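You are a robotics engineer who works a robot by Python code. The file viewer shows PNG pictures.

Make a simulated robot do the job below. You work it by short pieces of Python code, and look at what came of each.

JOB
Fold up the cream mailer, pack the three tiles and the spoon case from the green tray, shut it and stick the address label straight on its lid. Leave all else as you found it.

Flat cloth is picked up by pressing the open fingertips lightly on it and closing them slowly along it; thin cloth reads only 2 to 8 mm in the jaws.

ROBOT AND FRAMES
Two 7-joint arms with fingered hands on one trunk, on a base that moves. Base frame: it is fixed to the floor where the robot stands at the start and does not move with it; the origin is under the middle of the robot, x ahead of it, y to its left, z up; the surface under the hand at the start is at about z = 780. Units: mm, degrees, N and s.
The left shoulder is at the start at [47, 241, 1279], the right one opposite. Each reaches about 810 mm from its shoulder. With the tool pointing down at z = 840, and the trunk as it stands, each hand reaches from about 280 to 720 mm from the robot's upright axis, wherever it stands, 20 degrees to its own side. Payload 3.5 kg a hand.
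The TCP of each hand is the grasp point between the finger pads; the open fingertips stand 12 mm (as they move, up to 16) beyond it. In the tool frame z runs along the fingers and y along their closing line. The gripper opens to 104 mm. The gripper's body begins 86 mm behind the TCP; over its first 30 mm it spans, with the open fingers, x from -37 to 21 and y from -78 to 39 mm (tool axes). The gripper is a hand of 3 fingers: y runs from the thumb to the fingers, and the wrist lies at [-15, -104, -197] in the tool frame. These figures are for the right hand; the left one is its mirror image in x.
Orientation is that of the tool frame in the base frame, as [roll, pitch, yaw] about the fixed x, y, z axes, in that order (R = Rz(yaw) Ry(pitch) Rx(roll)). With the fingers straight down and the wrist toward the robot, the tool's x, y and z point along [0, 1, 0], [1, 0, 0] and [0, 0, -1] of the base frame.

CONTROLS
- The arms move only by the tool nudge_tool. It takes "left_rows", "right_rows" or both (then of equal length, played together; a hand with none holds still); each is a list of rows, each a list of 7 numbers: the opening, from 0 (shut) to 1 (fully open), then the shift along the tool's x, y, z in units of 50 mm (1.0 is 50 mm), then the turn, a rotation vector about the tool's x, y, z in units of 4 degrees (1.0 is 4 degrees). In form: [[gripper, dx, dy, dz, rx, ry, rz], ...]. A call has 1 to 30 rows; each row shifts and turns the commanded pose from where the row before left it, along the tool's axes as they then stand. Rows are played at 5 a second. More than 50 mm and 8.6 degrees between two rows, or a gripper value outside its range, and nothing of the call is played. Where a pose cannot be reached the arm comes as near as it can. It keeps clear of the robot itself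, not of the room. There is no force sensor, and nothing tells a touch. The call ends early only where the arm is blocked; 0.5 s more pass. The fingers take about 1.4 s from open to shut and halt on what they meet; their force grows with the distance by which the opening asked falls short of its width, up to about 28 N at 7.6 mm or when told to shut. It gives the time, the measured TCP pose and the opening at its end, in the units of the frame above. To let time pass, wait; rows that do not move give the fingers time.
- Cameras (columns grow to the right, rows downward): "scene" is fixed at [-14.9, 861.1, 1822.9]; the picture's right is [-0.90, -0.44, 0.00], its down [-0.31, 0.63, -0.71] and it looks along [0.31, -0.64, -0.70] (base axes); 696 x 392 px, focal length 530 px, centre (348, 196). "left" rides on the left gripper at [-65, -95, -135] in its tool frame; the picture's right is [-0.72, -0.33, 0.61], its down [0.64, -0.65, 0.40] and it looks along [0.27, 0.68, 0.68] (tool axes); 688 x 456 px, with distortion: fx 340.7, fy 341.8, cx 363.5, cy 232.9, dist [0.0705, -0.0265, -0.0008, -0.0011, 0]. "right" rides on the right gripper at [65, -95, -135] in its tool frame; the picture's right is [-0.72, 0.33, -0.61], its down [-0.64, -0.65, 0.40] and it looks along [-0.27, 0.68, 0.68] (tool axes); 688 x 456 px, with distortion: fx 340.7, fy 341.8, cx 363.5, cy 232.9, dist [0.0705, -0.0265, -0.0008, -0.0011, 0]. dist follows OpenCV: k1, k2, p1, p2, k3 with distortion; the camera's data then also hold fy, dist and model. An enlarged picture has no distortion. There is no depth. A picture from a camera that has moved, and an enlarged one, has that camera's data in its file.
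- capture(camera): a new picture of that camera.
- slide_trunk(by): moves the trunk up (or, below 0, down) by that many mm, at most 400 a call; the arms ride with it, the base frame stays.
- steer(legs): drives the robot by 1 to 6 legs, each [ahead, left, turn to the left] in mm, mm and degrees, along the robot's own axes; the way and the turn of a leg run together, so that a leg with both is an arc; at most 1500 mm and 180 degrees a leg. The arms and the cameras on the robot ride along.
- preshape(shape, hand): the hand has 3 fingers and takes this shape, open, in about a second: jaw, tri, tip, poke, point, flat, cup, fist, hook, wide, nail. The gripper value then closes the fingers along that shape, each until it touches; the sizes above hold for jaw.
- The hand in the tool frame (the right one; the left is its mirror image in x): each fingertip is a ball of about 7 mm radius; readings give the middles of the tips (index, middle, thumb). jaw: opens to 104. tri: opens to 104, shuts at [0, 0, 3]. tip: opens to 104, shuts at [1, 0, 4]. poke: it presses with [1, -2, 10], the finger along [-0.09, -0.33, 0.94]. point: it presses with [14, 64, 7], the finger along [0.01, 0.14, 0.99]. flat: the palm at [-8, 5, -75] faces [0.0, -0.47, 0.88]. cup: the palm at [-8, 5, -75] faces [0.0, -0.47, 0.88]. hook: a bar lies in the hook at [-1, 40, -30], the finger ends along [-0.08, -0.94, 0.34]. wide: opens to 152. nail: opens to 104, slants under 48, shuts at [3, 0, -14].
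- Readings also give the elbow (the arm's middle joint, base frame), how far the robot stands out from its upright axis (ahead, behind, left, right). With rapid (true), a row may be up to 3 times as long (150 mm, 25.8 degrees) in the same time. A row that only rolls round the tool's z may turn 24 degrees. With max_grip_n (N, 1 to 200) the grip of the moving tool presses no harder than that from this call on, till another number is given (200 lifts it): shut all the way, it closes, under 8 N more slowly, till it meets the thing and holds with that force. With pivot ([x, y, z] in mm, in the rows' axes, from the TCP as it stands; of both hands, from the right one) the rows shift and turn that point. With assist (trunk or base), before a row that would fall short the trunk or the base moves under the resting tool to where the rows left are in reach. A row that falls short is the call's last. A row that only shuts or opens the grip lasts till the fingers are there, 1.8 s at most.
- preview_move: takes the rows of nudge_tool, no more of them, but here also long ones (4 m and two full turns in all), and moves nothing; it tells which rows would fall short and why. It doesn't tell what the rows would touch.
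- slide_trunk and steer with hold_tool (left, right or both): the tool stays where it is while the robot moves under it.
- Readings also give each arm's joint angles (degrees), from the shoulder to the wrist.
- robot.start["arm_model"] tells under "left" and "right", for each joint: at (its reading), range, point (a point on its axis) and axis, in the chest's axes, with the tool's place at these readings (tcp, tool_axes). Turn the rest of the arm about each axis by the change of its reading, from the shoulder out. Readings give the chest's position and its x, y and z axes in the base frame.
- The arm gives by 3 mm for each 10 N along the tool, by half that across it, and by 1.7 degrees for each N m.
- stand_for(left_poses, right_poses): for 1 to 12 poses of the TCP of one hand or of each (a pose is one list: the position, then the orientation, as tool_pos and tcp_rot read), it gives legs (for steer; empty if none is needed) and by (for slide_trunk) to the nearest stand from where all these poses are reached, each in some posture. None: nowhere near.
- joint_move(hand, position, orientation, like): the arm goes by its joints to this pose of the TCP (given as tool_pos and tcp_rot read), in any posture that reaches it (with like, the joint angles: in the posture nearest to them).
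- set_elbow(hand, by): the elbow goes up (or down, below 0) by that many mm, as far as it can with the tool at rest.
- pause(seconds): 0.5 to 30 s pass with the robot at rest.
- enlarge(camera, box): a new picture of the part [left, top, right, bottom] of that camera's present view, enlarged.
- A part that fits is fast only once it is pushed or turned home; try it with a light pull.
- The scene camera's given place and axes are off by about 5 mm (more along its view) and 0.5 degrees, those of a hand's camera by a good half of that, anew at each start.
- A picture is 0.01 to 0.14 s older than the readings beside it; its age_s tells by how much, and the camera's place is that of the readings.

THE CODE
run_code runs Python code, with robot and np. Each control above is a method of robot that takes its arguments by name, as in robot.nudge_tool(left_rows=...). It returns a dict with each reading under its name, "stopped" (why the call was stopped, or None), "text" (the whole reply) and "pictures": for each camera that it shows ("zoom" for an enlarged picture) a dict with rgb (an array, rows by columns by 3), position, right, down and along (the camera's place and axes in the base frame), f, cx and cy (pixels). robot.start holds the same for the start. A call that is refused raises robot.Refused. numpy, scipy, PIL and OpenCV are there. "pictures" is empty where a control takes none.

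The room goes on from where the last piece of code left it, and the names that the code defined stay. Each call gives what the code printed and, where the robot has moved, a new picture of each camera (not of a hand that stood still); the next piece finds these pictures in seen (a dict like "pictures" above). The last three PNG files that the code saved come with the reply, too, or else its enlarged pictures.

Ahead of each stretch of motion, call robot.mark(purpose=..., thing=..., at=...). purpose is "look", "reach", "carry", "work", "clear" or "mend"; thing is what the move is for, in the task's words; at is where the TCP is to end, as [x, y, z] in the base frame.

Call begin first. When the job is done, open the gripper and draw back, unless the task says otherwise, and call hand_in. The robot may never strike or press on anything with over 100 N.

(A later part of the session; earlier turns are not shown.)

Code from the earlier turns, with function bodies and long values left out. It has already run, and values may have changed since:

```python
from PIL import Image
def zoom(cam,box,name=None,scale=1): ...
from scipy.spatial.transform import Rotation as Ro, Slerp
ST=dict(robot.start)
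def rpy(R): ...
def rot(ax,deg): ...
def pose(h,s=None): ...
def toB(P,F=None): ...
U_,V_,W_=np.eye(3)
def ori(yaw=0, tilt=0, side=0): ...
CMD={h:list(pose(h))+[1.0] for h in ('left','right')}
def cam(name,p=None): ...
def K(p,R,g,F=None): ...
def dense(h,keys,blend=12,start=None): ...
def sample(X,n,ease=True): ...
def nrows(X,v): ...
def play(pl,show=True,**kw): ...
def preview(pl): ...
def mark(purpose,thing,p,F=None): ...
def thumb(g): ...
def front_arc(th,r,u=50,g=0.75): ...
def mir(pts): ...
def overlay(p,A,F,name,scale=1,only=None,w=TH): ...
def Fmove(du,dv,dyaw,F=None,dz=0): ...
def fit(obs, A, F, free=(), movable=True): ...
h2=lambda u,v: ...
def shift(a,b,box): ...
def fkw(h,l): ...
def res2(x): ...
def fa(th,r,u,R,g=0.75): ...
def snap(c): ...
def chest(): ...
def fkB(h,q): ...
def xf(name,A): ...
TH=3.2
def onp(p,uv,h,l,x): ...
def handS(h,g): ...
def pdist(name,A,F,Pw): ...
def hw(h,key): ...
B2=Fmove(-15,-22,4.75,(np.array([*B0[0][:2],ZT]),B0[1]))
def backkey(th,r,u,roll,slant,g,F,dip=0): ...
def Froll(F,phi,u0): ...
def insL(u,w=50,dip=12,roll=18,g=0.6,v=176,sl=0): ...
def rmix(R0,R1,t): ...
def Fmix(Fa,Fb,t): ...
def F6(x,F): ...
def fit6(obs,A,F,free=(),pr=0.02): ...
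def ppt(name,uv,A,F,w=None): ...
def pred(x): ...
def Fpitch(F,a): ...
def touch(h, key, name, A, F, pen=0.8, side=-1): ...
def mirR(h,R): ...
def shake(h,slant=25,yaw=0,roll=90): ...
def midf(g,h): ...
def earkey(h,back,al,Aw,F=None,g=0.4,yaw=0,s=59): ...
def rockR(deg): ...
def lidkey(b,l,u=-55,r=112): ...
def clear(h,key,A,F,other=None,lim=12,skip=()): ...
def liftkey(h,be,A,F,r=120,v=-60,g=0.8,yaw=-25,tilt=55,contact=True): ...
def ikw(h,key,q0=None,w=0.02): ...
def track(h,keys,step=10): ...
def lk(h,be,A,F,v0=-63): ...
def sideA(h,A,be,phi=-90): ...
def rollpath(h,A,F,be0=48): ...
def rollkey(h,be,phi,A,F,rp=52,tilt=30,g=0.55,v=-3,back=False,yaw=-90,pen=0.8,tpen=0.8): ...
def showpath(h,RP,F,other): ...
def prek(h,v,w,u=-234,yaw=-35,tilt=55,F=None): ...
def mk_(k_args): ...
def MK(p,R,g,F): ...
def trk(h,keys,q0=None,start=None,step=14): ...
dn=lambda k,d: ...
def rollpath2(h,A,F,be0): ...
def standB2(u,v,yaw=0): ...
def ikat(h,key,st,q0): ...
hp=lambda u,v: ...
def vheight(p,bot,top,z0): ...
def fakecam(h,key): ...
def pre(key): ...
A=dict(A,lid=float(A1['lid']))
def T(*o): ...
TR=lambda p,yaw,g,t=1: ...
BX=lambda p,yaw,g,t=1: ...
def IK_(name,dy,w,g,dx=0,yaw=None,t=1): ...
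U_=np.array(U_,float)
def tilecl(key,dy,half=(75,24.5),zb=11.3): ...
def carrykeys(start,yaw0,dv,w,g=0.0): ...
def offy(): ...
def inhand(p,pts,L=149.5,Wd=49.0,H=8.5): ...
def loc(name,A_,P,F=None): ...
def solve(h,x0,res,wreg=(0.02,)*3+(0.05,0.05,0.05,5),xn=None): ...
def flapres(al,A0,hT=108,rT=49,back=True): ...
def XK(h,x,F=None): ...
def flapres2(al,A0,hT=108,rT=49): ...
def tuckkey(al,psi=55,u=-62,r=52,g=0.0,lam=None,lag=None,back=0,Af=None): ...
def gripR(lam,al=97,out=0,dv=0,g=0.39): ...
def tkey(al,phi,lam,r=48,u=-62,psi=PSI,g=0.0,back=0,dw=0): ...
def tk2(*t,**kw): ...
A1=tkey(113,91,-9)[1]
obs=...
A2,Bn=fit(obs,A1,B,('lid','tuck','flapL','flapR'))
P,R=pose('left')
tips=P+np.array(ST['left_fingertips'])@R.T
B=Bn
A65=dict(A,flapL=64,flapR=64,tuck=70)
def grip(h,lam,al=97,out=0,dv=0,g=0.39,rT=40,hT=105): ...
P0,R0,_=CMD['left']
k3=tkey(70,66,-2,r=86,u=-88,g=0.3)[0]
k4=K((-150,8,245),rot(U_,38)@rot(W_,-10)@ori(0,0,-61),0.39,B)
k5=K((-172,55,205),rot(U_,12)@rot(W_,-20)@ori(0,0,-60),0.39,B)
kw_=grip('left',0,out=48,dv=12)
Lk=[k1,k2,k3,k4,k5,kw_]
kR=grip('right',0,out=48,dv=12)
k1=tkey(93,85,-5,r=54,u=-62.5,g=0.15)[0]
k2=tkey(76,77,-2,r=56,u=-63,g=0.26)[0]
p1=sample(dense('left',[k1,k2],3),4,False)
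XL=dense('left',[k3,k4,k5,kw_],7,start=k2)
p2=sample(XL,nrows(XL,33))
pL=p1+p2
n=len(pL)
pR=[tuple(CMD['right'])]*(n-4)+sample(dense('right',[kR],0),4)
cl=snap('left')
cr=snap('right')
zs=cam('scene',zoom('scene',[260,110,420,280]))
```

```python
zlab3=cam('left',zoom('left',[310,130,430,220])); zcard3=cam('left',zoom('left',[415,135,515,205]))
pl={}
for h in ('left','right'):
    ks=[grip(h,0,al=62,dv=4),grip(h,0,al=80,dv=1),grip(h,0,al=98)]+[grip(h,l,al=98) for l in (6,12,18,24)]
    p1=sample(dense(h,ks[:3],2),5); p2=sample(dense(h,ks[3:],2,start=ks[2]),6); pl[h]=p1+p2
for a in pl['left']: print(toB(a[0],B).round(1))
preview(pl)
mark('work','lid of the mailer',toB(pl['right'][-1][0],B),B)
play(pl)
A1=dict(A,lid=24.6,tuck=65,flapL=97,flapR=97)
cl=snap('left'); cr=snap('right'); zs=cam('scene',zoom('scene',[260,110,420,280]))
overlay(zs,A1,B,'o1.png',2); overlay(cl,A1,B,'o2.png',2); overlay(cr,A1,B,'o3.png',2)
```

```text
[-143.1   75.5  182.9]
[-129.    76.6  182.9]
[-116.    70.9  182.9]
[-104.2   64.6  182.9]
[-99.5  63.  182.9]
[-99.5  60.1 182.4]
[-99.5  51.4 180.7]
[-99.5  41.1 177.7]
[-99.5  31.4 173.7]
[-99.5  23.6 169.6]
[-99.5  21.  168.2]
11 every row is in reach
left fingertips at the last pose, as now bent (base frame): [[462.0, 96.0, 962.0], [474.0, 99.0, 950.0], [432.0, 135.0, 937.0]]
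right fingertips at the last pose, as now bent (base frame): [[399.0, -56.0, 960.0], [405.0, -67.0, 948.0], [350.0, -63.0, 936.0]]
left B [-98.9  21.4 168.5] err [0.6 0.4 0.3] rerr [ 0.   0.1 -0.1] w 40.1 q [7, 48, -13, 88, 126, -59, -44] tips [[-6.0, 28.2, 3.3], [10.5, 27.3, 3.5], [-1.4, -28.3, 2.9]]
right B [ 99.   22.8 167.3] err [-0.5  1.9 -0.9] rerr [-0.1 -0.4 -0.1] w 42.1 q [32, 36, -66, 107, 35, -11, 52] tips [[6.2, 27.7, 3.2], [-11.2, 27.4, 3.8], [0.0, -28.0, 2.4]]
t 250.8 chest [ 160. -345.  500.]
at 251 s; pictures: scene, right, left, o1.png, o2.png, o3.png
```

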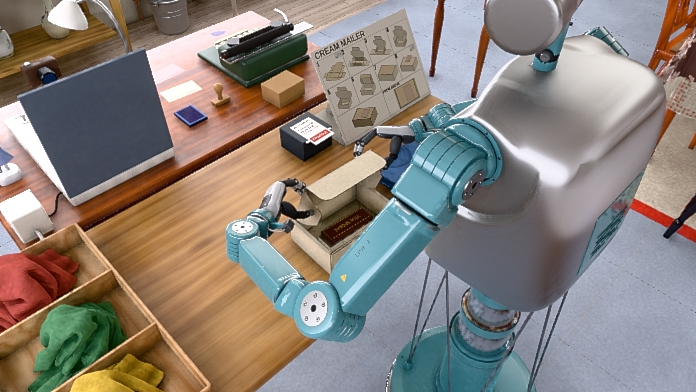

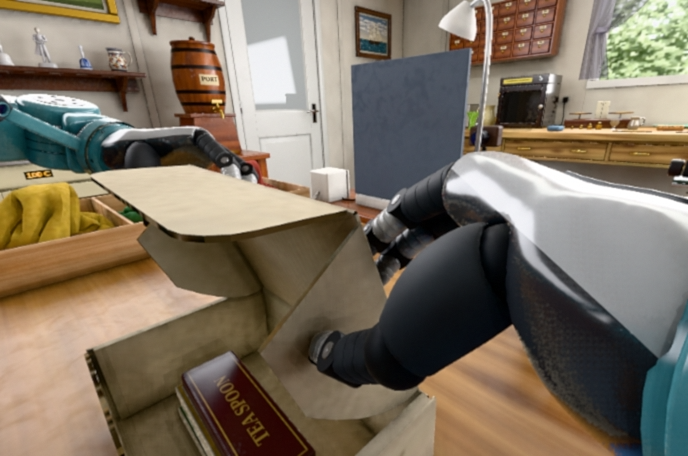

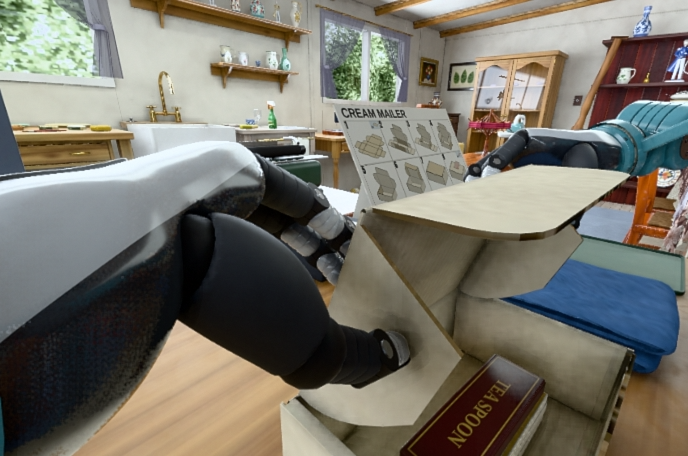

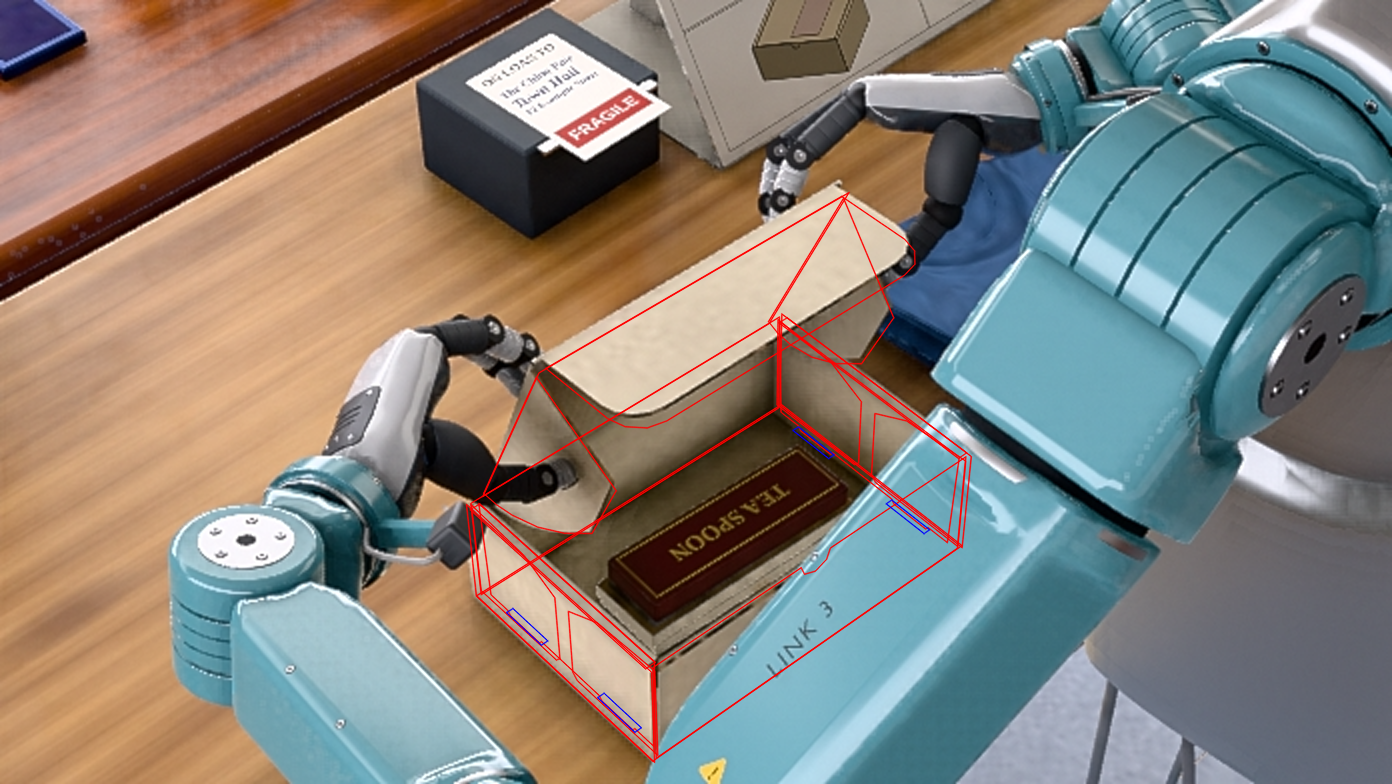

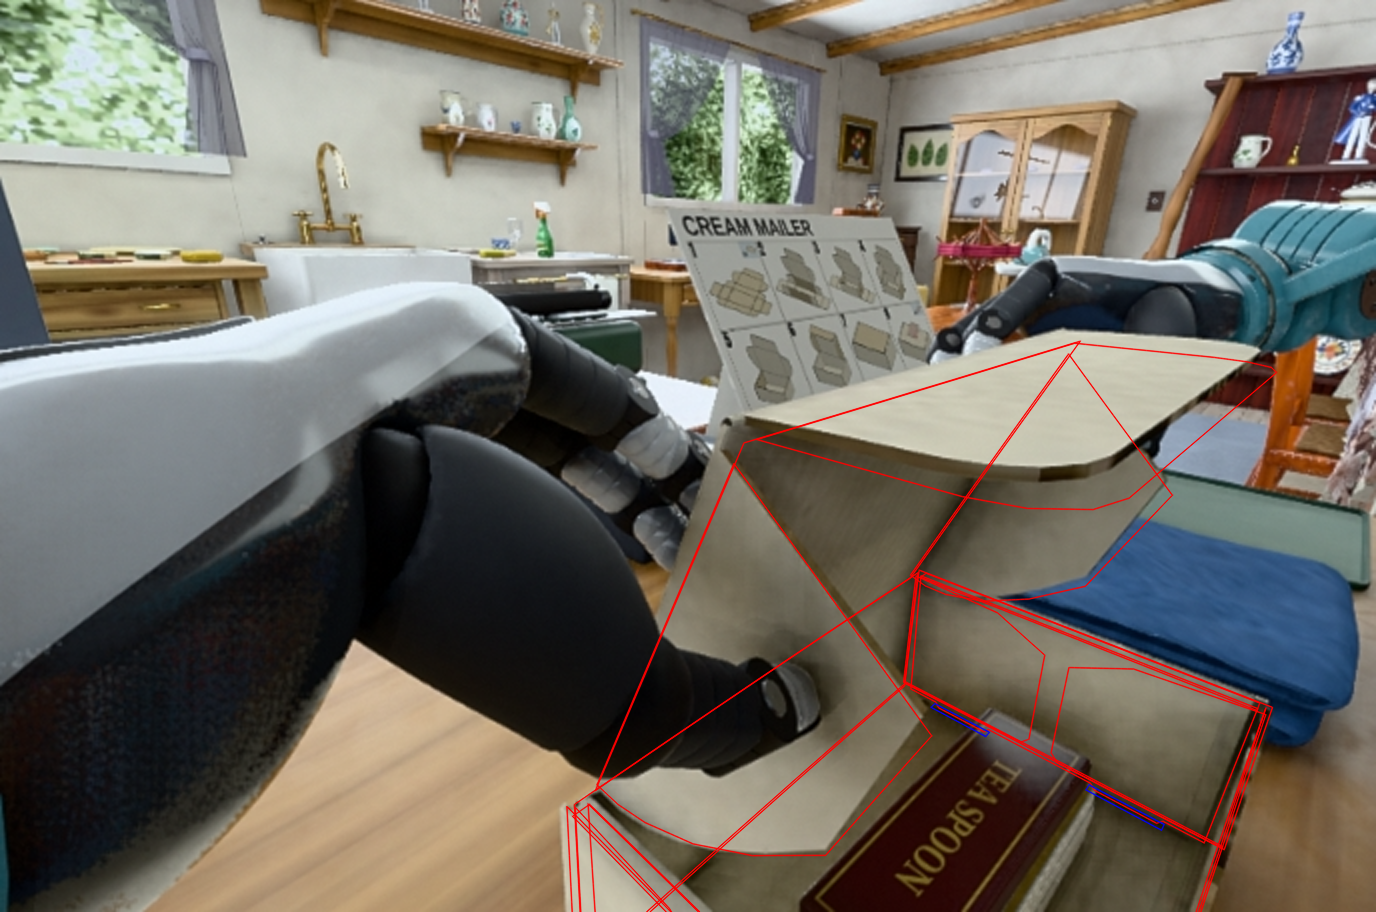

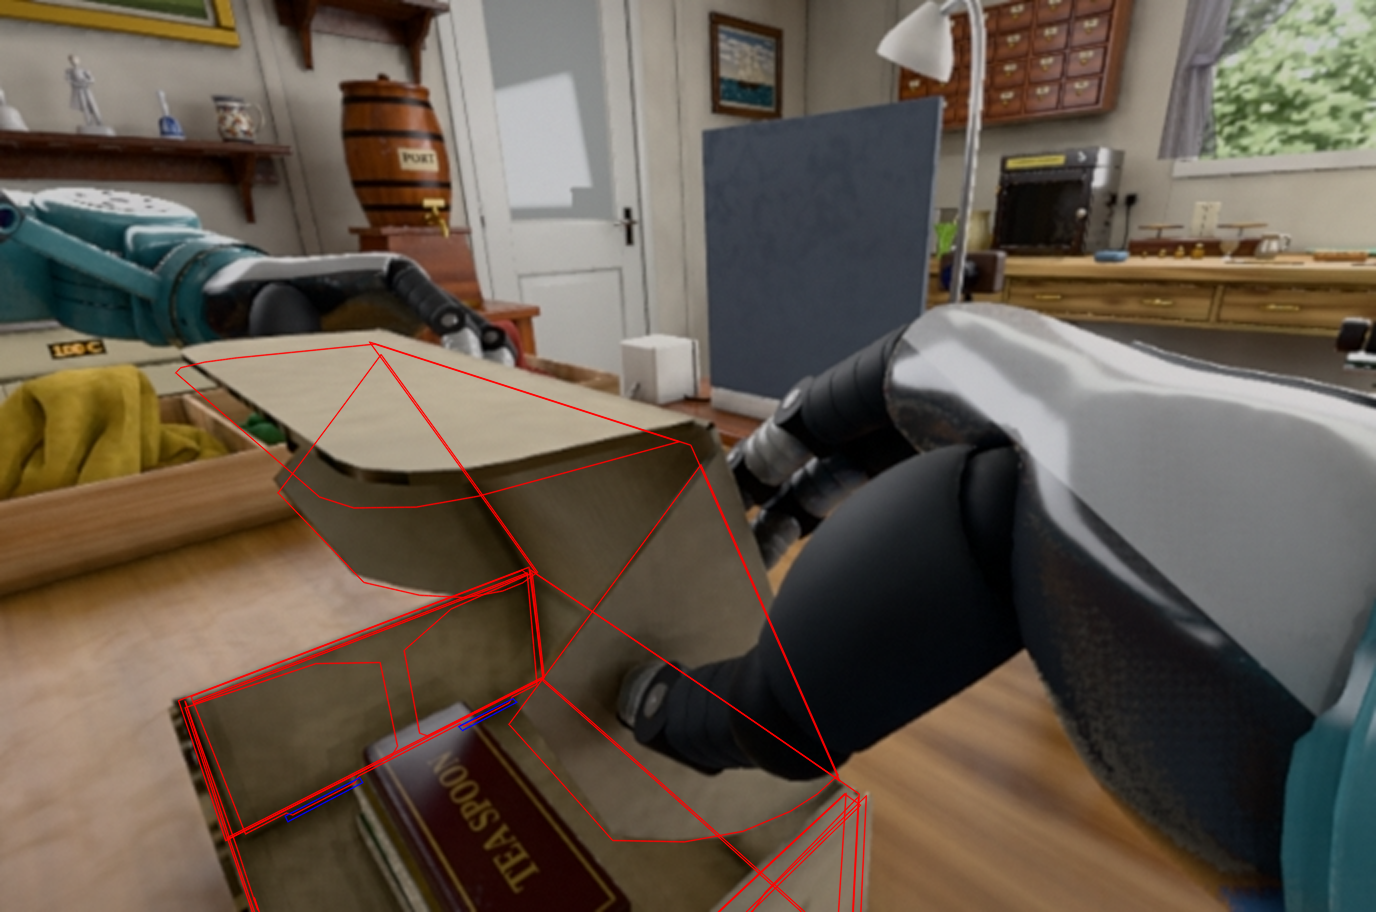

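```python
z1=cam('left',zoom('left',[262,370,392,456],'z1.png',1)); z2=cam('right',zoom('right',[330,370,460,456],'z2.png',1))
Image.fromarray(np.hstack([z1['rgb'],z2['rgb']])).save('o1.png')
import os; os.remove('z1.png'); os.remove('z2.png')
pl={h:sample(dense(h,[grip(h,l,al=98) for l in (30,36,42,48,54,58)],2),9) for h in ('left','right')}
preview(pl)
for lam in (50,55,58,62):
    A_=dict(A,lid=lam-1.5,tuck=65,flapL=97,flapR=97); print(lam,toB(grip('left',lam)[0],B).round(),clear('left',grip('left',lam),A_,B,lim=16),'|',clear('right',grip('right',lam),A_,B,lim=16))
print(trk('right',[grip('right',l) for l in (36,48,58)]).round())
```

```text
9 every row is in reach
left fingertips at the last pose, as now bent (base frame): [[415.0, 114.0, 924.0], [430.0, 117.0, 919.0], [402.0, 147.0, 879.0]]
right fingertips at the last pose, as now bent (base frame): [[352.0, -37.0, 923.0], [362.0, -49.0, 917.0], [321.0, -52.0, 878.0]]
50 [-100.  -13.  135.] ftip-lid:-5 ttip-flapL:0 fing-lid:1 ftip-flapL:8 thumb-flapL:9 fing-flapL:13 | ftip-lid:-5 ttip-flapR:0 fing-lid:1 ftip-flapR:8 thumb-flapR:9 fing-flapR:13
55 [-100.  -18.  126.] ftip-lid:-5 ttip-flapL:0 fing-lid:1 ftip-flapL:8 thumb-flapL:9 fing-flapL:13 | ftip-lid:-5 ttip-flapR:0 fing-lid:1 ftip-flapR:8 thumb-flapR:9 fing-flapR:13
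58 [-100.  -21.  121.] ftip-lid:-5 ttip-flapL:0 fing-lid:1 ftip-flapL:8 thumb-flapL:9 ttip-spineL:11 fing-flapL:13 ttip-inL:13 thumb-spineL:14 ttip-sideL:14 thumb-sideL:16 | ftip-lid:-5 ttip-flapR:0 fing-lid:1 ftip-flapR:8 thumb-flapR:9 ttip-spineR:11 fing-flapR:13 ttip-inR:13 thumb-spineR:14 ttip-sideR:14 thumb-sideR:16
62 [-100.  -24.  114.] ftip-lid:-5 ttip-flapL:0 fing-lid:1 ttip-spineL:3 ttip-inL:5 thumb-spineL:6 ttip-sideL:7 ftip-flapL:8 thumb-sideL:8 thumb-flapL:9 thumb-inL:10 ttip-efL:11 fing-flapL:13 thumb-efL:13 | ftip-lid:-5 ttip-flapR:0 fing-lid:1 ttip-spineR:3 ttip-inR:5 thumb-spineR:6 ttip-sideR:7 ftip-flapR:8 thumb-sideR:8 thumb-flapR:9 thumb-inR:10 ttip-efR:11 fing-flapR:13 thumb-efR:13
[[ 30.  36. -65. 107.  33. -10.  50.   0.   0.]
 [ 28.  35. -64. 107.  30.  -8.  49.   0.   0.]
 [ 25.  35. -63. 107.  27.  -7.  47.   0.   0.]
 [ 23.  34. -62. 107.  25.  -5.  45.   0.   0.]
 [ 21.  34. -61. 107.  23.  -3.  43.   0.   0.]
 [ 19.  33. -60. 106.  21.  -1.  41.   0.   0.]
 [ 18.  33. -60. 105.  19.   1.  39.   0.   0.]
 [ 16.  32. -59. 105.  17.   3.  37.   0.   0.]
 [ 15.  32. -58. 103.  15.   6.  35.   0.   0.]
 [ 13.  31. -58. 102.  13.   9.  33.   0.   0.]
 [ 12.  31. -58. 101.  12.  11.  31.   0.   0.]
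 [ 11.  30. -57.  99.  10.  14.  29.   0.   0.]]
at 251 s; pictures: scene, o1.png
```

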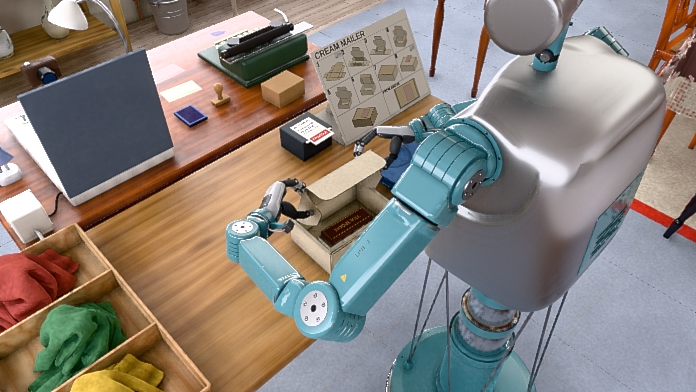

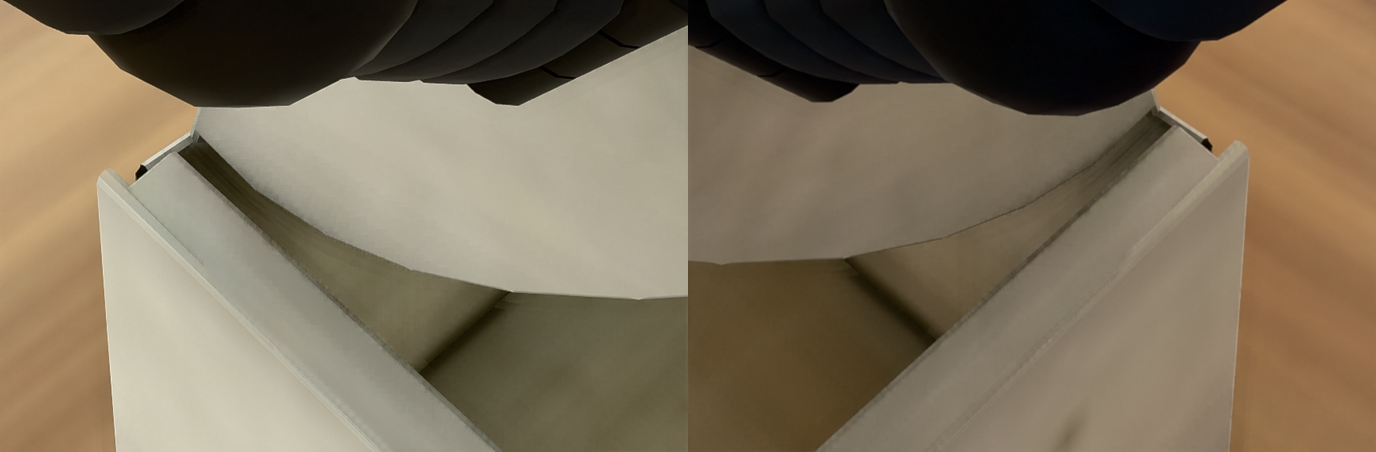

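```python
def ftips(h,g):
    N,X,r=handS(h,g); return X[N=='ftip']
def oncard(h,Rm,g,panel,uv,A_,pen=0.0,which=None,F=None):
    # place so that the leading fingertip touches the outer face (w=0) of the panel with its centre over uv
    F=F or B; Rp,t=xf(panel,A_); nout=-Rp[:,2]; T_=ftips(h,g)@Rm.T
    lead=(T_@nout).argmin(); i=lead if which is None else which
    c=Rp@np.array([uv[0],uv[1],0])+t+nout*(7-pen+(T_[i]-T_[lead])@nout)
    return K(c-T_[i],Rm,g,F)
AF=lambda lam,al=65,fl=90:dict(A,lid=lam,tuck=al,flapL=fl,flapR=fl)
P,R=pose('right'); tips=P+np.array(ST['right_fingertips'])@R.T
print('tips on lid',(loc('lid',AF(22.5),tips)-[0,151,0]).round(1))
k=grip('right',52,al=98); print((loc('lid',AF(50.5),k[0]+ftips('right',0.39)@k[1].T)-[0,151,0]).round(1))
Rp_=mirR('right',ori(-75,22,10))
def rkey(lam,pen=1.5,u=80,h0=113): 
    return oncard('right',Rp_,0.52,'lid',(u,151+h0+7*np.radians(lam-55)*-1),AF(lam),pen,which=0)
for lam in (55,62,69,80,90):
    k=rkey(lam); print(lam,toB(k[0],B).round(),(loc('lid',AF(lam),k[0]+ftips('right',0.52)@k[1].T)-[0,151,0]).round().tolist(),clear('right',k,AF(lam,np.interp(lam,[55,69,90],[108,104,90])),B,lim=14))
def lkey(lam,al,r,tilt,g=0.28,u=66,pen=1.5,yaw=-8): return oncard('left',ori(yaw,tilt,0),g,'tuck',(u,300.4+r),AF(lam,al),pen)
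for lam,al,r,tilt in [(55,65,47,38),(55,85,44,42),(55,109,39,46),(62,110,37,48),(68,108,35,50)]:
    k=lkey(lam,al,r,tilt); print(lam,al,toB(k[0],B).round(),clear('left',k,AF(lam,al),B,rkey(lam),lim=14),'tip',toB(ppt('tuck',(0,368.4),AF(lam,al),B,0),B).round(1))
```

```text
tips on lid [[ 82.8 108.9  -3.7]
 [ 90.5  93.7  -7.2]
 [108.1 102.4  45.8]]
[[ 82.8 110.2  -1.6]
 [ 90.6  95.7  -6. ]]
55 [114. -13. 141.] [[80.0, 113.0, -5.0], [85.0, 102.0, -17.0]] ftip-lid:-2 fing-lid:3
62 [114. -21. 129.] [[80.0, 112.0, -5.0], [85.0, 100.0, -16.0]] ftip-lid:-2 fing-lid:4
69 [114. -27. 117.] [[80.0, 111.0, -5.0], [85.0, 98.0, -14.0]] ftip-lid:-2 fing-lid:5
80 [114. -33.  97.] [[80.0, 110.0, -5.0], [85.0, 95.0, -11.0]] ftip-lid:-2 fing-lid:6
90 [114. -35.  78.] [[80.0, 109.0, -5.0], [85.0, 93.0, -8.0]] ftip-lid:-2 fing-lid:6
55 65 [  74. -110.  137.] ftip-tuck:-1 fing-tuck:5 tip [   0.  -104.4  132.3]
55 85 [ 74. -99. 124.] ftip-tuck:-1 fing-tuck:3 tip [  0.  -90.1 113.5]
55 109 [ 74. -82. 116.] ftip-tuck:-1 fing-tuck:0 fing-lid:12 tip [ -0.  -65.7  99.1]
62 110 [ 74. -86.  99.] fing-tuck:-2 ftip-tuck:-1 fing-lid:8 ttip-front:12 tip [  0.  -66.2  81.3]
68 108 [ 75. -90.  86.] fing-tuck:-2 ftip-tuck:-2 fing-lid:6 tip [  0.  -68.3  66.5]
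at 251 s; pictures: none, as the robot has not moved
```

```python
LP=[(55,65,47,42),(55,85,44,46),(55,109,39,50),(62,110,37,53),(68,108,35,55)]
def lkey(lam,al,r,tilt,g=0.28,u=64,pen=1.5,yaw=-14): return oncard('left',ori(yaw,tilt,0),g,'tuck',(u,300.4+r),AF(lam,al),pen)
for t in LP:
    k=lkey(*t); print(t,toB(k[0],B).round(),(loc('tuck',AF(*t[:2]),k[0]+ftips('left',0.28)@k[1].T)-[0,300.4,0]).round().tolist(),clear('left',k,AF(*t[:2]),B,rkey(t[0]),lim=14))
sw={h:[grip(h,l,al=98) for l in (30,36,42,48,52)] for h in ('left','right')}
lpre=lkey(55,65,49,42,pen=-16)
g52=sw['left'][-1]; R52=B[1].T@g52[1]
La=K(toB(g52[0],B)+[-12,1,4],R52,0.39,B)
Lb=K((-112,-35,172),rmix(R52,ori(-14,42,0),0.25),0.39,B)
Lc=K((-45,-95,195),rmix(R52,ori(-14,42,0),0.65),0.3,B)
Ld=K((35,-118,178),rmix(R52,ori(-14,42,0),0.92),0.28,B)
Lk=[La,Lb,Lc,Ld,lpre]
XL=dense('left',Lk,8,start=g52); pL=sample(XL,nrows(XL,32))
def rmid(t):
    R=rmix(B[1].T@sw['right'][-1][1],Rp_,t); lam=50.5+4.5*t
    return oncard('right',R,0.39+0.13*t,'lid',(83-3*t,151+110+3*t),AF(lam),4-2*t,which=0)
XR=dense('right',[rmid(t) for t in (0.2,0.4,0.6,0.8,1.0)],2,start=sw['right'][-1]); pR=sample(XR,10); pR+=[pR[-1]]*(len(pL)-10)
for i,(a,b) in enumerate(zip(pL,pR)):
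    A_=AF(min(55,50.5+0.45*i)); print(toB(a[0],B).round(),clear('left',a,A_,B,lim=12),'|',toB(b[0],B).round(),clear('right',b,A_,B,a,lim=8))
print(trk('left',sw['left']+Lk+[lkey(*t) for t in LP])[::5].round())
print(trk('right',sw['right']+[rmid(t) for t in (0.5,1)]+[rkey(l) for l in (69,80,90)])[::4].round())
preview({'left':sw['left']+pL+[lkey(*t) for t in LP],'right':sw['right']+pR+[rkey(t[0]) for t in LP]})
```

```text
(55, 65, 47, 42) [  70. -110.  136.] [[80.0, 51.0, -7.0], [64.0, 47.0, -6.0]] ftip-tuck:-1 fing-tuck:5
(55, 85, 44, 46) [ 70. -99. 123.] [[80.0, 47.0, -8.0], [64.0, 44.0, -6.0]] ftip-tuck:-1 fing-tuck:3
(55, 109, 39, 50) [ 71. -82. 114.] [[80.0, 41.0, -9.0], [64.0, 39.0, -6.0]] ftip-tuck:-1 fing-tuck:0 fing-lid:13
(62, 110, 37, 53) [ 71. -85.  98.] [[80.0, 38.0, -10.0], [64.0, 37.0, -6.0]] fing-tuck:-1 ftip-tuck:-1 fing-lid:10 ttip-front:10
(68, 108, 35, 55) [ 71. -89.  84.] [[80.0, 36.0, -10.0], [64.0, 35.0, -5.0]] ftip-tuck:-2 fing-tuck:-1 fing-lid:8 ttip-front:13
[-105.  -15.  134.] ftip-lid:-3 ttip-flapL:-1 fing-lid:3 ftip-flapL:6 thumb-flapL:9 fing-flapL:10 | [100. -15. 131.] ftip-lid:-5 ttip-flapR:-5 fing-lid:1 thumb-flapR:4
[-112.  -20.  146.] ftip-lid:4 ttip-flapL:5 ftip-flapL:9 fing-lid:10 | [102. -15. 132.] ftip-lid:-4 ttip-flapR:-2 fing-lid:2 thumb-flapR:7
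[-112.  -30.  163.] ttip-flapL:6 | [104. -15. 133.] ftip-lid:-4 fing-lid:2 ttip-flapR:3
[-101.  -45.  176.] ttip-tuck:2 thumb-tuck:9 | [106. -15. 134.] ftip-lid:-4 fing-lid:2 ttip-flapR:8
[-81. -63. 183.] ttip-tuck:1 thumb-tuck:8 | [107. -15. 134.] ftip-lid:-4 fing-lid:2
[-61. -81. 190.]  | [109. -14. 136.] ftip-lid:-4 fing-lid:2
[-38. -97. 193.]  | [111. -14. 137.] ftip-lid:-4 fing-lid:2
[  -9. -105.  187.]  | [112. -14. 139.] ftip-lid:-4 fing-lid:1
[  20. -114.  181.]  | [113. -14. 140.] ftip-lid:-4 fing-lid:1
[  46. -119.  169.]  | [114. -14. 140.] ftip-lid:-3 fing-lid:2
[  64. -120.  155.]  | [114. -14. 140.] ftip-lid:-2 fing-lid:3
[  70. -120.  150.]  | [114. -14. 140.] ftip-lid:-2 fing-lid:3
[[  5.  47. -11.  89. 127. -59. -47.   0.   0.]
 [ -3.  42.  -4.  88. 130. -62. -66.   0.   0.]
 [ -6.  37.   1.  85. 132. -68. -82.   0.   0.]
 [-25.  37.  12. 110. 127. -48. -77.   0.   0.]
 [-44.  32.  11. 133. 111. -24. -74.   0.   0.]
 [-51.  14.  -3. 142.  71. -15. -62.   0.   0.]
 [-53.   4. -20. 135.  59.  -0. -73.   0.   0.]
 [-34.  18. -33. 116.  53.  24. -58.   0.   0.]]
[[ 30.  36. -65. 107.  32. -10.  50.   0.   0.]
 [ 21.  34. -61. 107.  23.  -4.  43.   0.   0.]
 [ 15.  32. -59. 104.  15.   5.  35.   0.   0.]
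 [ 18.  34. -61. 106.  12.   1.  32.   0.   0.]
 [ 26.  37. -68. 111.  12.  -9.  30.   0.   0.]
 [ 35.  38. -74. 115.  14. -20.  27.   0.   0.]
 [ 43.  37. -80. 119.  17. -31.  22.   0.   0.]
 [ 39.  36. -82. 116.  12. -31.  21.   0.   0.]]
22 left hand would fall short: row 15, 16, 17 (row 15: the arm would meet the robot's body; short by 20.0 mm and 3.0 degrees; another posture of the arm reaches the last pose; with assist the robot looks for a place from which the rows are in reach)
left fingertips at the last pose, as now bent (base frame): [[297.0, -14.0, 886.0], [306.0, 0.0, 886.0], [273.0, 10.0, 840.0]]
right fingertips at the last pose, as now bent (base frame): [[339.0, -35.0, 905.0], [351.0, -46.0, 907.0], [311.0, -80.0, 886.0]]
at 251 s; pictures: scene
```

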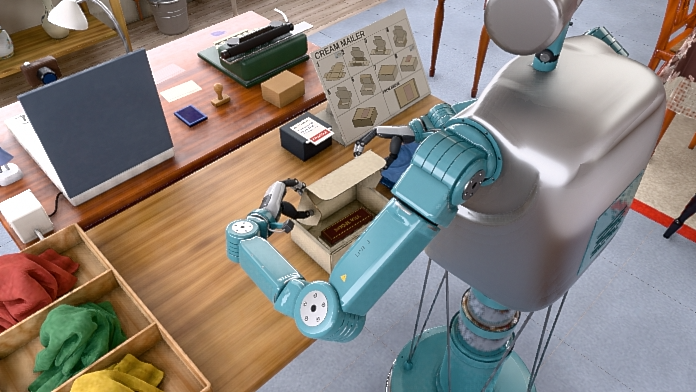

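```python
def lkey2(lam,al,r,o,g=0.28,u=66,pen=1.5): return oncard('left',ori(*o),g,'tuck',(u,300.4+r),AF(lam,al),pen)
q52=trk('left',sw['left'])[-1][:7]
for yaw,side,t0,t1 in [(-14,-35,25,42),(-14,-45,30,45),(-25,-30,28,45),(-25,-45,35,50),(-35,-20,28,48),(0,-45,25,40),(-45,0,30,52)]:
    LP=[(55,65,47,(yaw,t0,side)),(55,109,39,(yaw,(t0+2*t1)/3,side)),(68,108,35,(yaw,t1,side))]
    ks=[lkey2(*t) for t in LP]; pre=lkey2(*LP[0],pen=-16)
    Q=trk('left',[K((-70,-70,200),rmix(R52,ori(*LP[0][3]),0.5),0.3,B),pre]+ks,q52,start=g52)
    print((yaw,side,t0,t1),'rot from grip',round(np.degrees(Ro.from_matrix(R52.T@ori(*LP[0][3])).magnitude())),'q1min',Q[:,0].min().round(),'q2min',Q[:,1].min().round(),'q4max',Q[:,3].max().round(),Q[-1].round())
    for t,k in zip(LP,ks):
        print('    wrist',toB(k[0]+k[1]@[15,-104,-197],B).round(),(loc('tuck',AF(*t[:2]),k[0]+ftips('left',0.28)@k[1].T)-[0,300.4,0]).round().tolist(),clear('left',k,AF(*t[:2]),B,rkey(t[0]),lim=12))
```

```text
(-14, -35, 25, 42) rot from grip 29 q1min -37.0 q2min 25.0 q4max 138.0 [ -9.  48. -53. 111.  51.  25.  -5.   0.   0.]
    wrist [ -93. -237.  241.] [[79.0, 49.0, -17.0], [66.0, 47.0, -5.0]] ftip-tuck:-2 fing-tuck:2
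    wrist [ -97. -226.  185.] [[78.0, 34.0, -16.0], [66.0, 39.0, -5.0]] fing-tuck:-6 ftip-tuck:-2 fing-lid:0
    wrist [ -98. -239.  136.] [[78.0, 29.0, -16.0], [66.0, 35.0, -6.0]] fing-tuck:-8 fing-lid:-5 ftip-tuck:-1
(-14, -45, 30, 45) rot from grip 23 q1min -33.0 q2min 15.0 q4max 129.0 [-27.  15.  -7. 102. 123. -46. -91.   0.   0.]
    wrist [-118. -227.  205.] [[76.0, 50.0, -19.0], [66.0, 47.0, -6.0]] ftip-tuck:-1 fing-tuck:2
    wrist [-120. -208.  154.] [[76.0, 34.0, -18.0], [66.0, 39.0, -6.0]] fing-tuck:-7 fing-lid:-1 ftip-tuck:-1
    wrist [-120. -218.  109.] [[76.0, 28.0, -17.0], [66.0, 35.0, -5.0]] fing-tuck:-9 fing-lid:-6 ftip-tuck:-2 palm-tuck:10
(-25, -30, 28, 45) rot from grip 22 q1min -33.0 q2min 16.0 q4max 136.0 [-28.  16.  -8. 108. 114. -40. -91.   0.   0.]
    wrist [-109. -219.  240.] [[78.0, 52.0, -17.0], [66.0, 47.0, -6.0]] ftip-tuck:-1 fing-tuck:2
    wrist [-115. -206.  182.] [[77.0, 36.0, -18.0], [66.0, 39.0, -6.0]] fing-tuck:-6 ftip-tuck:-1 fing-lid:0
    wrist [-117. -218.  133.] [[77.0, 30.0, -18.0], [66.0, 35.0, -5.0]] fing-tuck:-8 fing-lid:-4 ftip-tuck:-2
(-25, -45, 35, 50) rot from grip 15 q1min -27.0 q2min 19.0 q4max 122.0 [-18.  19.  -9.  93. 126. -58. -93.   0.   0.]
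    wrist [-143. -193.  189.] [[74.0, 52.0, -19.0], [66.0, 47.0, -6.0]] ftip-tuck:-1 fing-tuck:2
    wrist [-145. -171.  138.] [[73.0, 35.0, -20.0], [66.0, 39.0, -6.0]] fing-tuck:-6 fing-lid:-3 ftip-tuck:-1 palm-tuck:4 palm-lid:6
    wrist [-145. -180.   93.] [[73.0, 29.0, -20.0], [66.0, 35.0, -5.0]] fing-tuck:-9 fing-lid:-7 ftip-tuck:-2 palm-tuck:-1 palm-lid:1
(-35, -20, 28, 48) rot from grip 23 q1min -31.0 q2min 17.0 q4max 138.0 [-27.  17.  -8. 108. 115. -42. -98.   0.   0.]
    wrist [-108. -210.  254.] [[77.0, 55.0, -15.0], [66.0, 47.0, -5.0]] ftip-tuck:-2 fing-tuck:3
    wrist [-119. -200.  186.] [[77.0, 39.0, -19.0], [66.0, 39.0, -6.0]] fing-tuck:-4 ftip-tuck:-1 fing-lid:3
    wrist [-122. -213.  132.] [[77.0, 33.0, -19.0], [66.0, 35.0, -5.0]] fing-tuck:-6 ftip-tuck:-2 fing-lid:-1
(0, -45, 25, 40) rot from grip 36 q1min -39.0 q2min 8.0 q4max 136.0 [-35.   8.  -8. 110. 122. -31. -93.   0.   0.]
    wrist [ -79. -262.  221.] [[78.0, 46.0, -17.0], [66.0, 47.0, -6.0]] ftip-tuck:-1 fing-tuck:1
    wrist [ -79. -246.  171.] [[78.0, 32.0, -15.0], [66.0, 39.0, -6.0]] fing-tuck:-6 ftip-tuck:-1 fing-lid:2
    wrist [ -79. -257.  126.] [[78.0, 27.0, -14.0], [66.0, 35.0, -5.0]] fing-tuck:-8 fing-lid:-3 ftip-tuck:-2
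(-45, 0, 30, 52) rot from grip 32 q1min -36.0 q2min 24.0 q4max 142.0 [ -2.  50. -62. 108.  46.  32. -25.   0.   0.]
    wrist [ -85. -234.  259.] [[78.0, 58.0, -11.0], [66.0, 47.0, -6.0]] ftip-tuck:-1 fing-tuck:4
    wrist [-100. -223.  183.] [[78.0, 43.0, -17.0], [66.0, 39.0, -6.0]] ftip-tuck:-1 fing-tuck:0 fing-lid:10
    wrist [-104. -235.  124.] [[78.0, 36.0, -17.0], [66.0, 35.0, -6.0]] fing-tuck:-2 ftip-tuck:-1 fing-lid:5
at 251 s; pictures: none, as the robot has not moved
```

```python
def alltips(h,g):
    N,X,r=handS(h,g); m=(N=='ftip')|(N=='ttip'); return X[m]
def poke(lam,al,r,o,g=0.04,u=66,pen=1.5,F=None):
    F=F or B; A_=AF(lam,al); Rm=ori(*o); Rp,t=xf('tuck',A_); nout=-Rp[:,2]; T_=alltips('left',g)@Rm.T
    m=T_.mean(0); c=Rp@np.array([u,300.4+r,0])+t+nout*(7-pen+m@nout-(T_@nout).min())
    return K(c-m,Rm,g,F)
for o0,o1 in [((-55,40,5),(-55,45,10)),((-68,45,15),(-68,50,20)),((-50,40,0),(-50,50,8)),((-60,35,10),(-60,40,22)),((-45,42,-8),(-50,48,5))]:
    LP=[(55,65,50,o0),(55,109,42,o1),(68,108,37,o1)]
    ks=[poke(*t) for t in LP]; pre=poke(*LP[0],pen=-16)
    Q=trk('left',[K((-70,-70,200),rmix(R52,ori(*LP[0][3]),0.5),0.3,B),pre]+ks,q52,start=g52)
    print(o0,o1,'rot from grip',round(np.degrees(Ro.from_matrix(R52.T@ori(*LP[0][3])).magnitude())),'q1min',Q[:,0].min().round(),'q2min',Q[:,1].min().round(),'q4max',Q[:,3].max().round(),Q[-1].round())
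    for t,k in zip(LP,ks):
        print('    wrist',toB(k[0]+k[1]@[15,-104,-197],B).round(),(loc('tuck',AF(*t[:2]),k[0]+alltips('left',0.04)@k[1].T)-[0,300.4,0]).round().tolist(),clear('left',k,AF(*t[:2]),B,rkey(t[0]),lim=12))
```

```text
(-55, 40, 5) (-55, 45, 10) rot from grip 29 q1min -32.0 q2min 18.0 q4max 135.0 [ -31.   18.  -10.  117.  102.  -32. -106.    0.    0.]
    wrist [-104. -218.  234.] [[75.0, 51.0, -13.0], [64.0, 39.0, -8.0], [59.0, 60.0, -6.0]] ttip-tuck:-2 ftip-tuck:1 thumb-tuck:4 fing-tuck:8
    wrist [ -99. -213.  194.] [[75.0, 40.0, -17.0], [64.0, 34.0, -5.0], [59.0, 52.0, -17.0]] ftip-tuck:-2 fing-tuck:0 fing-lid:9 ttip-tuck:10
    wrist [ -99. -223.  164.] [[75.0, 34.0, -18.0], [64.0, 31.0, -5.0], [59.0, 46.0, -21.0]] fing-tuck:-3 ftip-tuck:-2 fing-lid:2 ttip-front:8
(-68, 45, 15) (-68, 50, 20) rot from grip 33 q1min -32.0 q2min 13.0 q4max 130.0 [ -28.   13.   -6.  110.  110.  -46. -121.    0.    0.]
    wrist [-119. -211.  215.] [[74.0, 53.0, -15.0], [65.0, 39.0, -11.0], [58.0, 59.0, -6.0]] ttip-tuck:-2 thumb-tuck:3 ftip-tuck:4
    wrist [-114. -203.  170.] [[75.0, 40.0, -17.0], [64.0, 33.0, -6.0], [59.0, 53.0, -14.0]] ftip-tuck:-1 fing-tuck:2 ttip-tuck:6
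    wrist [-114. -213.  141.] [[75.0, 34.0, -18.0], [64.0, 30.0, -6.0], [59.0, 47.0, -18.0]] ftip-tuck:-1 fing-tuck:0 ttip-front:5 fing-lid:6 thumb-front:10 ttip-tuck:10
(-50, 40, 0) (-50, 50, 8) rot from grip 26 q1min -32.0 q2min 11.0 q4max 135.0 [ -32.   11.   -7.  113.  110.  -38. -116.    0.    0.]
    wrist [-104. -218.  234.] [[75.0, 50.0, -13.0], [64.0, 39.0, -7.0], [59.0, 61.0, -6.0]] ttip-tuck:-2 ftip-tuck:0 thumb-tuck:4 fing-tuck:6
    wrist [ -95. -225.  175.] [[75.0, 39.0, -16.0], [63.0, 34.0, -5.0], [61.0, 53.0, -17.0]] ftip-tuck:-2 fing-tuck:0 ttip-tuck:9 fing-lid:10
    wrist [ -95. -234.  146.] [[75.0, 33.0, -17.0], [63.0, 31.0, -6.0], [61.0, 47.0, -20.0]] fing-tuck:-3 ftip-tuck:-1 fing-lid:3 ttip-front:7
(-60, 35, 10) (-60, 40, 22) rot from grip 35 q1min -31.0 q2min 25.0 q4max 138.0 [ -31.   25.  -19.  121.   98.  -16. -110.    0.    0.]
    wrist [ -98. -213.  251.] [[75.0, 52.0, -12.0], [65.0, 39.0, -7.0], [58.0, 59.0, -6.0]] ttip-tuck:-2 ftip-tuck:0 thumb-tuck:5 fing-tuck:7
    wrist [ -80. -227.  205.] [[75.0, 41.0, -15.0], [64.0, 33.0, -6.0], [58.0, 52.0, -16.0]] ftip-tuck:-1 fing-tuck:0 ttip-tuck:9 fing-lid:11
    wrist [ -80. -236.  176.] [[75.0, 36.0, -17.0], [64.0, 30.0, -6.0], [58.0, 46.0, -20.0]] fing-tuck:-2 ftip-tuck:-1 fing-lid:4 ttip-front:8
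(-45, 42, -8) (-50, 48, 5) rot from grip 20 q1min -32.0 q2min 15.0 q4max 132.0 [ -31.   15.   -9.  114.  107.  -35. -109.    0.    0.]
    wrist [-112. -213.  223.] [[74.0, 50.0, -14.0], [64.0, 39.0, -6.0], [60.0, 61.0, -6.0]] ttip-tuck:-2 ftip-tuck:-1 thumb-tuck:4 fing-tuck:5
    wrist [-100. -216.  183.] [[75.0, 39.0, -17.0], [63.0, 34.0, -6.0], [60.0, 53.0, -17.0]] ftip-tuck:-1 fing-tuck:0 fing-lid:8 ttip-tuck:10
    wrist [-100. -226.  154.] [[75.0, 33.0, -18.0], [63.0, 31.0, -6.0], [60.0, 47.0, -21.0]] fing-tuck:-3 ftip-tuck:-1 fing-lid:2 ttip-front:8
at 251 s; pictures: none, as the robot has not moved
```

```python
def press(h,Rm,g,panel,uv,A_,pen=1.5,F=None):
    F=F or B; Rp,t=xf(panel,A_); nout=-Rp[:,2]; T_=alltips(h,g)@Rm.T
    m=T_.mean(0); c=Rp@np.array([uv[0],uv[1],0])+t+nout*(7-pen+m@nout-(T_@nout).min())
    return K(c-m,Rm,g,F)
RP=mirR('right',ori(-75,12,16))
def rkey(lam,pen=2,u=8,h0=112): return press('right',RP,0.04,'lid',(u,151+h0-7*np.radians(lam-55)),AF(lam),pen)
for lam in (52,55,69,90):
    k=rkey(lam); print(lam,toB(k[0],B).round(),(loc('lid',AF(lam),k[0]+alltips('right',0.04)@k[1].T)-[0,151,0]).round().tolist(),clear('right',k,AF(lam,np.interp(lam,[55,69,90],[108,104,90])),B,lim=14))
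for o0,o1,o2 in [((-35,36,0),(-35,52,0),(-35,56,0)),((-25,36,0),(-25,50,0),(-25,55,0)),((-45,36,8),(-45,52,10),(-45,56,12))]:
    LP=[(55,65,49,o0),(55,109,41,o1),(68,108,36,o2)]
    ks=[lkey2(*t,u=-4) for t in LP]; pre=lkey2(*LP[0],pen=-16,u=-4)
    mid=K((-90,-80,190),rmix(R52,ori(*LP[0][3]),0.5),0.3,B)
    Q=trk('left',[mid,pre]+ks,q52,start=g52)
    print(o0,o1,'rot from grip',round(np.degrees(Ro.from_matrix(R52.T@ori(*LP[0][3])).magnitude())),'q1min',Q[:,0].min().round(),'q2min',Q[:,1].min().round(),'q4max',Q[:,3].max().round(),Q[-1].round())
    for t,k in zip(LP,ks):
        print('    wrist',toB(k[0]+k[1]@[15,-104,-197],B).round(),(loc('tuck',AF(*t[:2]),k[0]+alltips('left',0.28)@k[1].T)-[0,300.4,0]).round().tolist(),clear('left',k,AF(*t[:2]),B,rkey(t[0]),lim=12))
    preview({'left':sw['left']+[mid,pre]+ks})
```

```text
52 [ 10.  -6. 159.] [[-0.0, 116.0, -6.0], [5.0, 107.0, -19.0], [20.0, 115.0, -5.0]] ttip-lid:-2 ftip-lid:-1 thumb-lid:0 fing-lid:3 thumb-tuck:11
55 [ 10. -10. 154.] [[-0.0, 116.0, -6.0], [5.0, 106.0, -19.0], [20.0, 115.0, -5.0]] ttip-lid:-2 ftip-lid:-1 thumb-lid:1 fing-lid:4 thumb-tuck:12
69 [ 10. -24. 130.] [[-0.0, 115.0, -6.0], [5.0, 102.0, -16.0], [20.0, 114.0, -5.0]] ttip-lid:-2 ftip-lid:-1 thumb-lid:3 fing-lid:5
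90 [ 10. -34.  90.] [[-0.0, 113.0, -6.0], [5.0, 98.0, -11.0], [20.0, 113.0, -5.0]] ttip-lid:-2 ftip-lid:-1 thumb-lid:5 fing-lid:6
(-35, 36, 0) (-35, 52, 0) rot from grip 35 q1min -48.0 q2min 3.0 q4max 138.0 [ -34.    3.    8.  104.  123.  -52. -123.    0.    0.]
    wrist [-133. -268.  235.] [[10.0, 58.0, -10.0], [-4.0, 49.0, -6.0], [-16.0, 93.0, -1.0]] ftip-tuck:-1 fing-tuck:5
    wrist [-143. -254.  151.] [[10.0, 44.0, -15.0], [-4.0, 41.0, -5.0], [-11.0, 82.0, -24.0]] ftip-tuck:-2 fing-tuck:0
    wrist [-143. -263.  107.] [[10.0, 37.0, -15.0], [-4.0, 36.0, -6.0], [-10.0, 74.0, -30.0]] fing-tuck:-1 ftip-tuck:-1 fing-lid:8 ttip-front:12
10 every row is in reach
left fingertips at the last pose, as now bent (base frame): [[317.0, 52.0, 886.0], [331.0, 62.0, 885.0], [303.0, 83.0, 839.0]]
(-25, 36, 0) (-25, 50, 0) rot from grip 42 q1min -51.0 q2min -6.0 q4max 140.0 [ -38.   -6.    9.  107.  122.  -47. -128.    0.    0.]
    wrist [-101. -288.  235.] [[11.0, 56.0, -9.0], [-4.0, 49.0, -6.0], [-9.0, 94.0, -2.0]] ftip-tuck:-1 fing-tuck:5
    wrist [-107. -274.  159.] [[11.0, 43.0, -12.0], [-4.0, 41.0, -5.0], [-6.0, 82.0, -26.0]] ftip-tuck:-2 fing-tuck:0
    wrist [-108. -284.  111.] [[11.0, 37.0, -13.0], [-4.0, 36.0, -6.0], [-5.0, 74.0, -31.0]] fing-tuck:-1 ftip-tuck:-1 fing-lid:8
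10 every row is in reach
left fingertips at the last pose, as now bent (base frame): [[319.0, 50.0, 885.0], [331.0, 62.0, 884.0], [300.0, 78.0, 839.0]]
(-45, 36, 8) (-45, 52, 10) rot from grip 37 q1min -46.0 q2min 3.0 q4max 137.0 [ -34.    3.    8.  103.  123.  -53. -131.    0.    0.]
    wrist [-142. -262.  234.] [[9.0, 60.0, -9.0], [-4.0, 49.0, -6.0], [-21.0, 91.0, 2.0]] ftip-tuck:-1 fing-tuck:5
    wrist [-148. -251.  150.] [[9.0, 46.0, -15.0], [-4.0, 41.0, -6.0], [-15.0, 83.0, -21.0]] ftip-tuck:-1 fing-tuck:1 ttip-front:10
    wrist [-143. -263.  105.] [[10.0, 39.0, -15.0], [-4.0, 36.0, -5.0], [-13.0, 75.0, -27.0]] ftip-tuck:-2 fing-tuck:0 ttip-front:9 fing-lid:10
10 every row is in reach
left fingertips at the last pose, as now bent (base frame): [[317.0, 52.0, 884.0], [331.0, 62.0, 885.0], [308.0, 85.0, 837.0]]
at 251 s; pictures: scene
```

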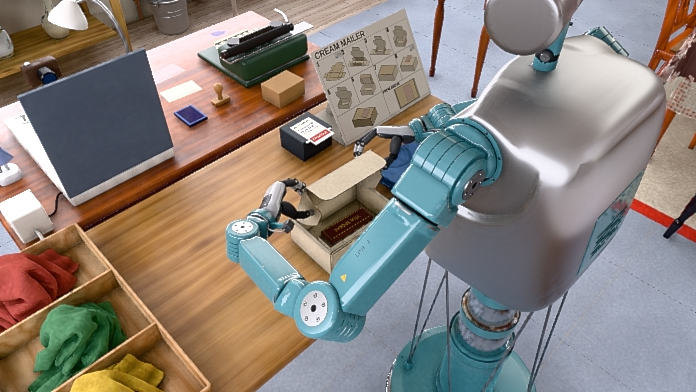

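```python
def gripx(h,lam,dy):
    k=grip('left',0,al=98); p=toB(k[0],B); R=B[1].T@k[1]; f=p+R@ftips('left',0.39)[0]
    Z=rot(W_,-dy); p=f+Z@(p-f); R=Z@R; c=np.array([0,76.7,76.6]); Q=rot(U_,lam); p=c+Q@(p-c)
    return K((p[0] if h=='left' else -p[0],p[1],p[2]),mirR(h,Q@R),0.39,B)
pl={}
for h in ('left','right'):
    ks=[grip(h,l,al=98) for l in (30,36,42,48,51)]+[gripx(h,54,5),gripx(h,55.5,10)]
    pl[h]=sample(dense(h,ks,2),11)
e=pl['right'][-1]; Re=B[1].T@e[1]; pe=toB(e[0],B); n55=np.array([0,np.cos(np.radians(54)),np.sin(np.radians(54))])
Rk=[K(pe+n55*16+[3,0,0],rmix(Re,RP,0.15),0.39,B),K(pe+n55*46+[-22,2,0],rmix(Re,RP,0.55),0.2,B),rkey(54,pen=-22,u=22),rkey(54,pen=-8)]
XR=dense('right',Rk,6,start=e); p2=sample(XR,nrows(XR,32))
for b in p2: print(toB(b[0],B).round(),round(b[2],2),clear('right',b,AF(54),B,pl['left'][-1],lim=12))
print(clear('left',pl['left'][-1],AF(54),B,lim=14))
pl2={'right':p2}
preview({'left':pl['left']+[pl['left'][-1]]*len(p2),'right':pl['right']+p2})
mark('work','lid of the mailer',toB(e[0],B),B)
play(pl)
A1=AF(54)
cl=snap('left'); cr=snap('right'); zs=cam('scene',zoom('scene',[270,150,420,280]))
overlay(zs,A1,B,'o1.png',2); overlay(cl,A1,B,'o2.png',2); overlay(cr,A1,B,'o3.png',2)
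```

```text
[104. -15. 131.] 0.39 ftip-lid:-2 ttip-flapR:3 fing-lid:4 ftip-flapR:12 thumb-flapR:12
[105.  -8. 140.] 0.39 ttip-flapR:6 ftip-lid:7
[ 99.  -2. 148.] 0.33 ttip-flapR:0 ttip-lid:5 thumb-flapR:8 thumb-lid:11
[ 90.   5. 157.] 0.27 ttip-lid:-5 ttip-flapR:-2 thumb-flapR:2 thumb-lid:2
[ 81.  11. 165.] 0.2 ttip-lid:9 thumb-lid:11
[ 65.  10. 168.] 0.15 
[ 48.   8. 171.] 0.11 
[ 31.   6. 174.] 0.06 
[ 16.   1. 168.] 0.04 
[ 10.  -3. 164.] 0.04 ttip-lid:8 ftip-lid:9 thumb-lid:11
ftip-lid:-5 fing-lid:1 ttip-flapL:2 ftip-flapL:10 thumb-flapL:11
21 every row is in reach
left fingertips at the last pose, as now bent (base frame): [[417.0, 113.0, 928.0], [433.0, 115.0, 923.0], [409.0, 153.0, 888.0]]
right fingertips at the last pose, as now bent (base frame): [[401.0, 52.0, 944.0], [412.0, 41.0, 949.0], [371.0, 5.0, 936.0]]
left B [-101.2  -16.1  129.7] err [1.9 0.7 1.5] rerr [-0.1 -0.   0. ] w 40.2 q [-3, 40, -2, 86, 127, -69, -84] tips [[-5.7, 26.1, 3.8], [10.5, 27.3, 3.5], [-0.3, -27.7, 2.9]]
right B [103.3 -16.8 128.4] err [0.2 0.1 0.2] rerr [-0.1  0.2 -0.1] w 35.9 q [23, 36, -67, 105, 12, 3, 35] tips [[6.3, 26.1, 3.5], [-11.3, 24.3, 3.4], [-0.3, -23.8, 3.9]]
t 253.6 chest [ 160. -345.  500.]
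at 254 s; pictures: scene, right, left, o1.png, o2.png, o3.png
```

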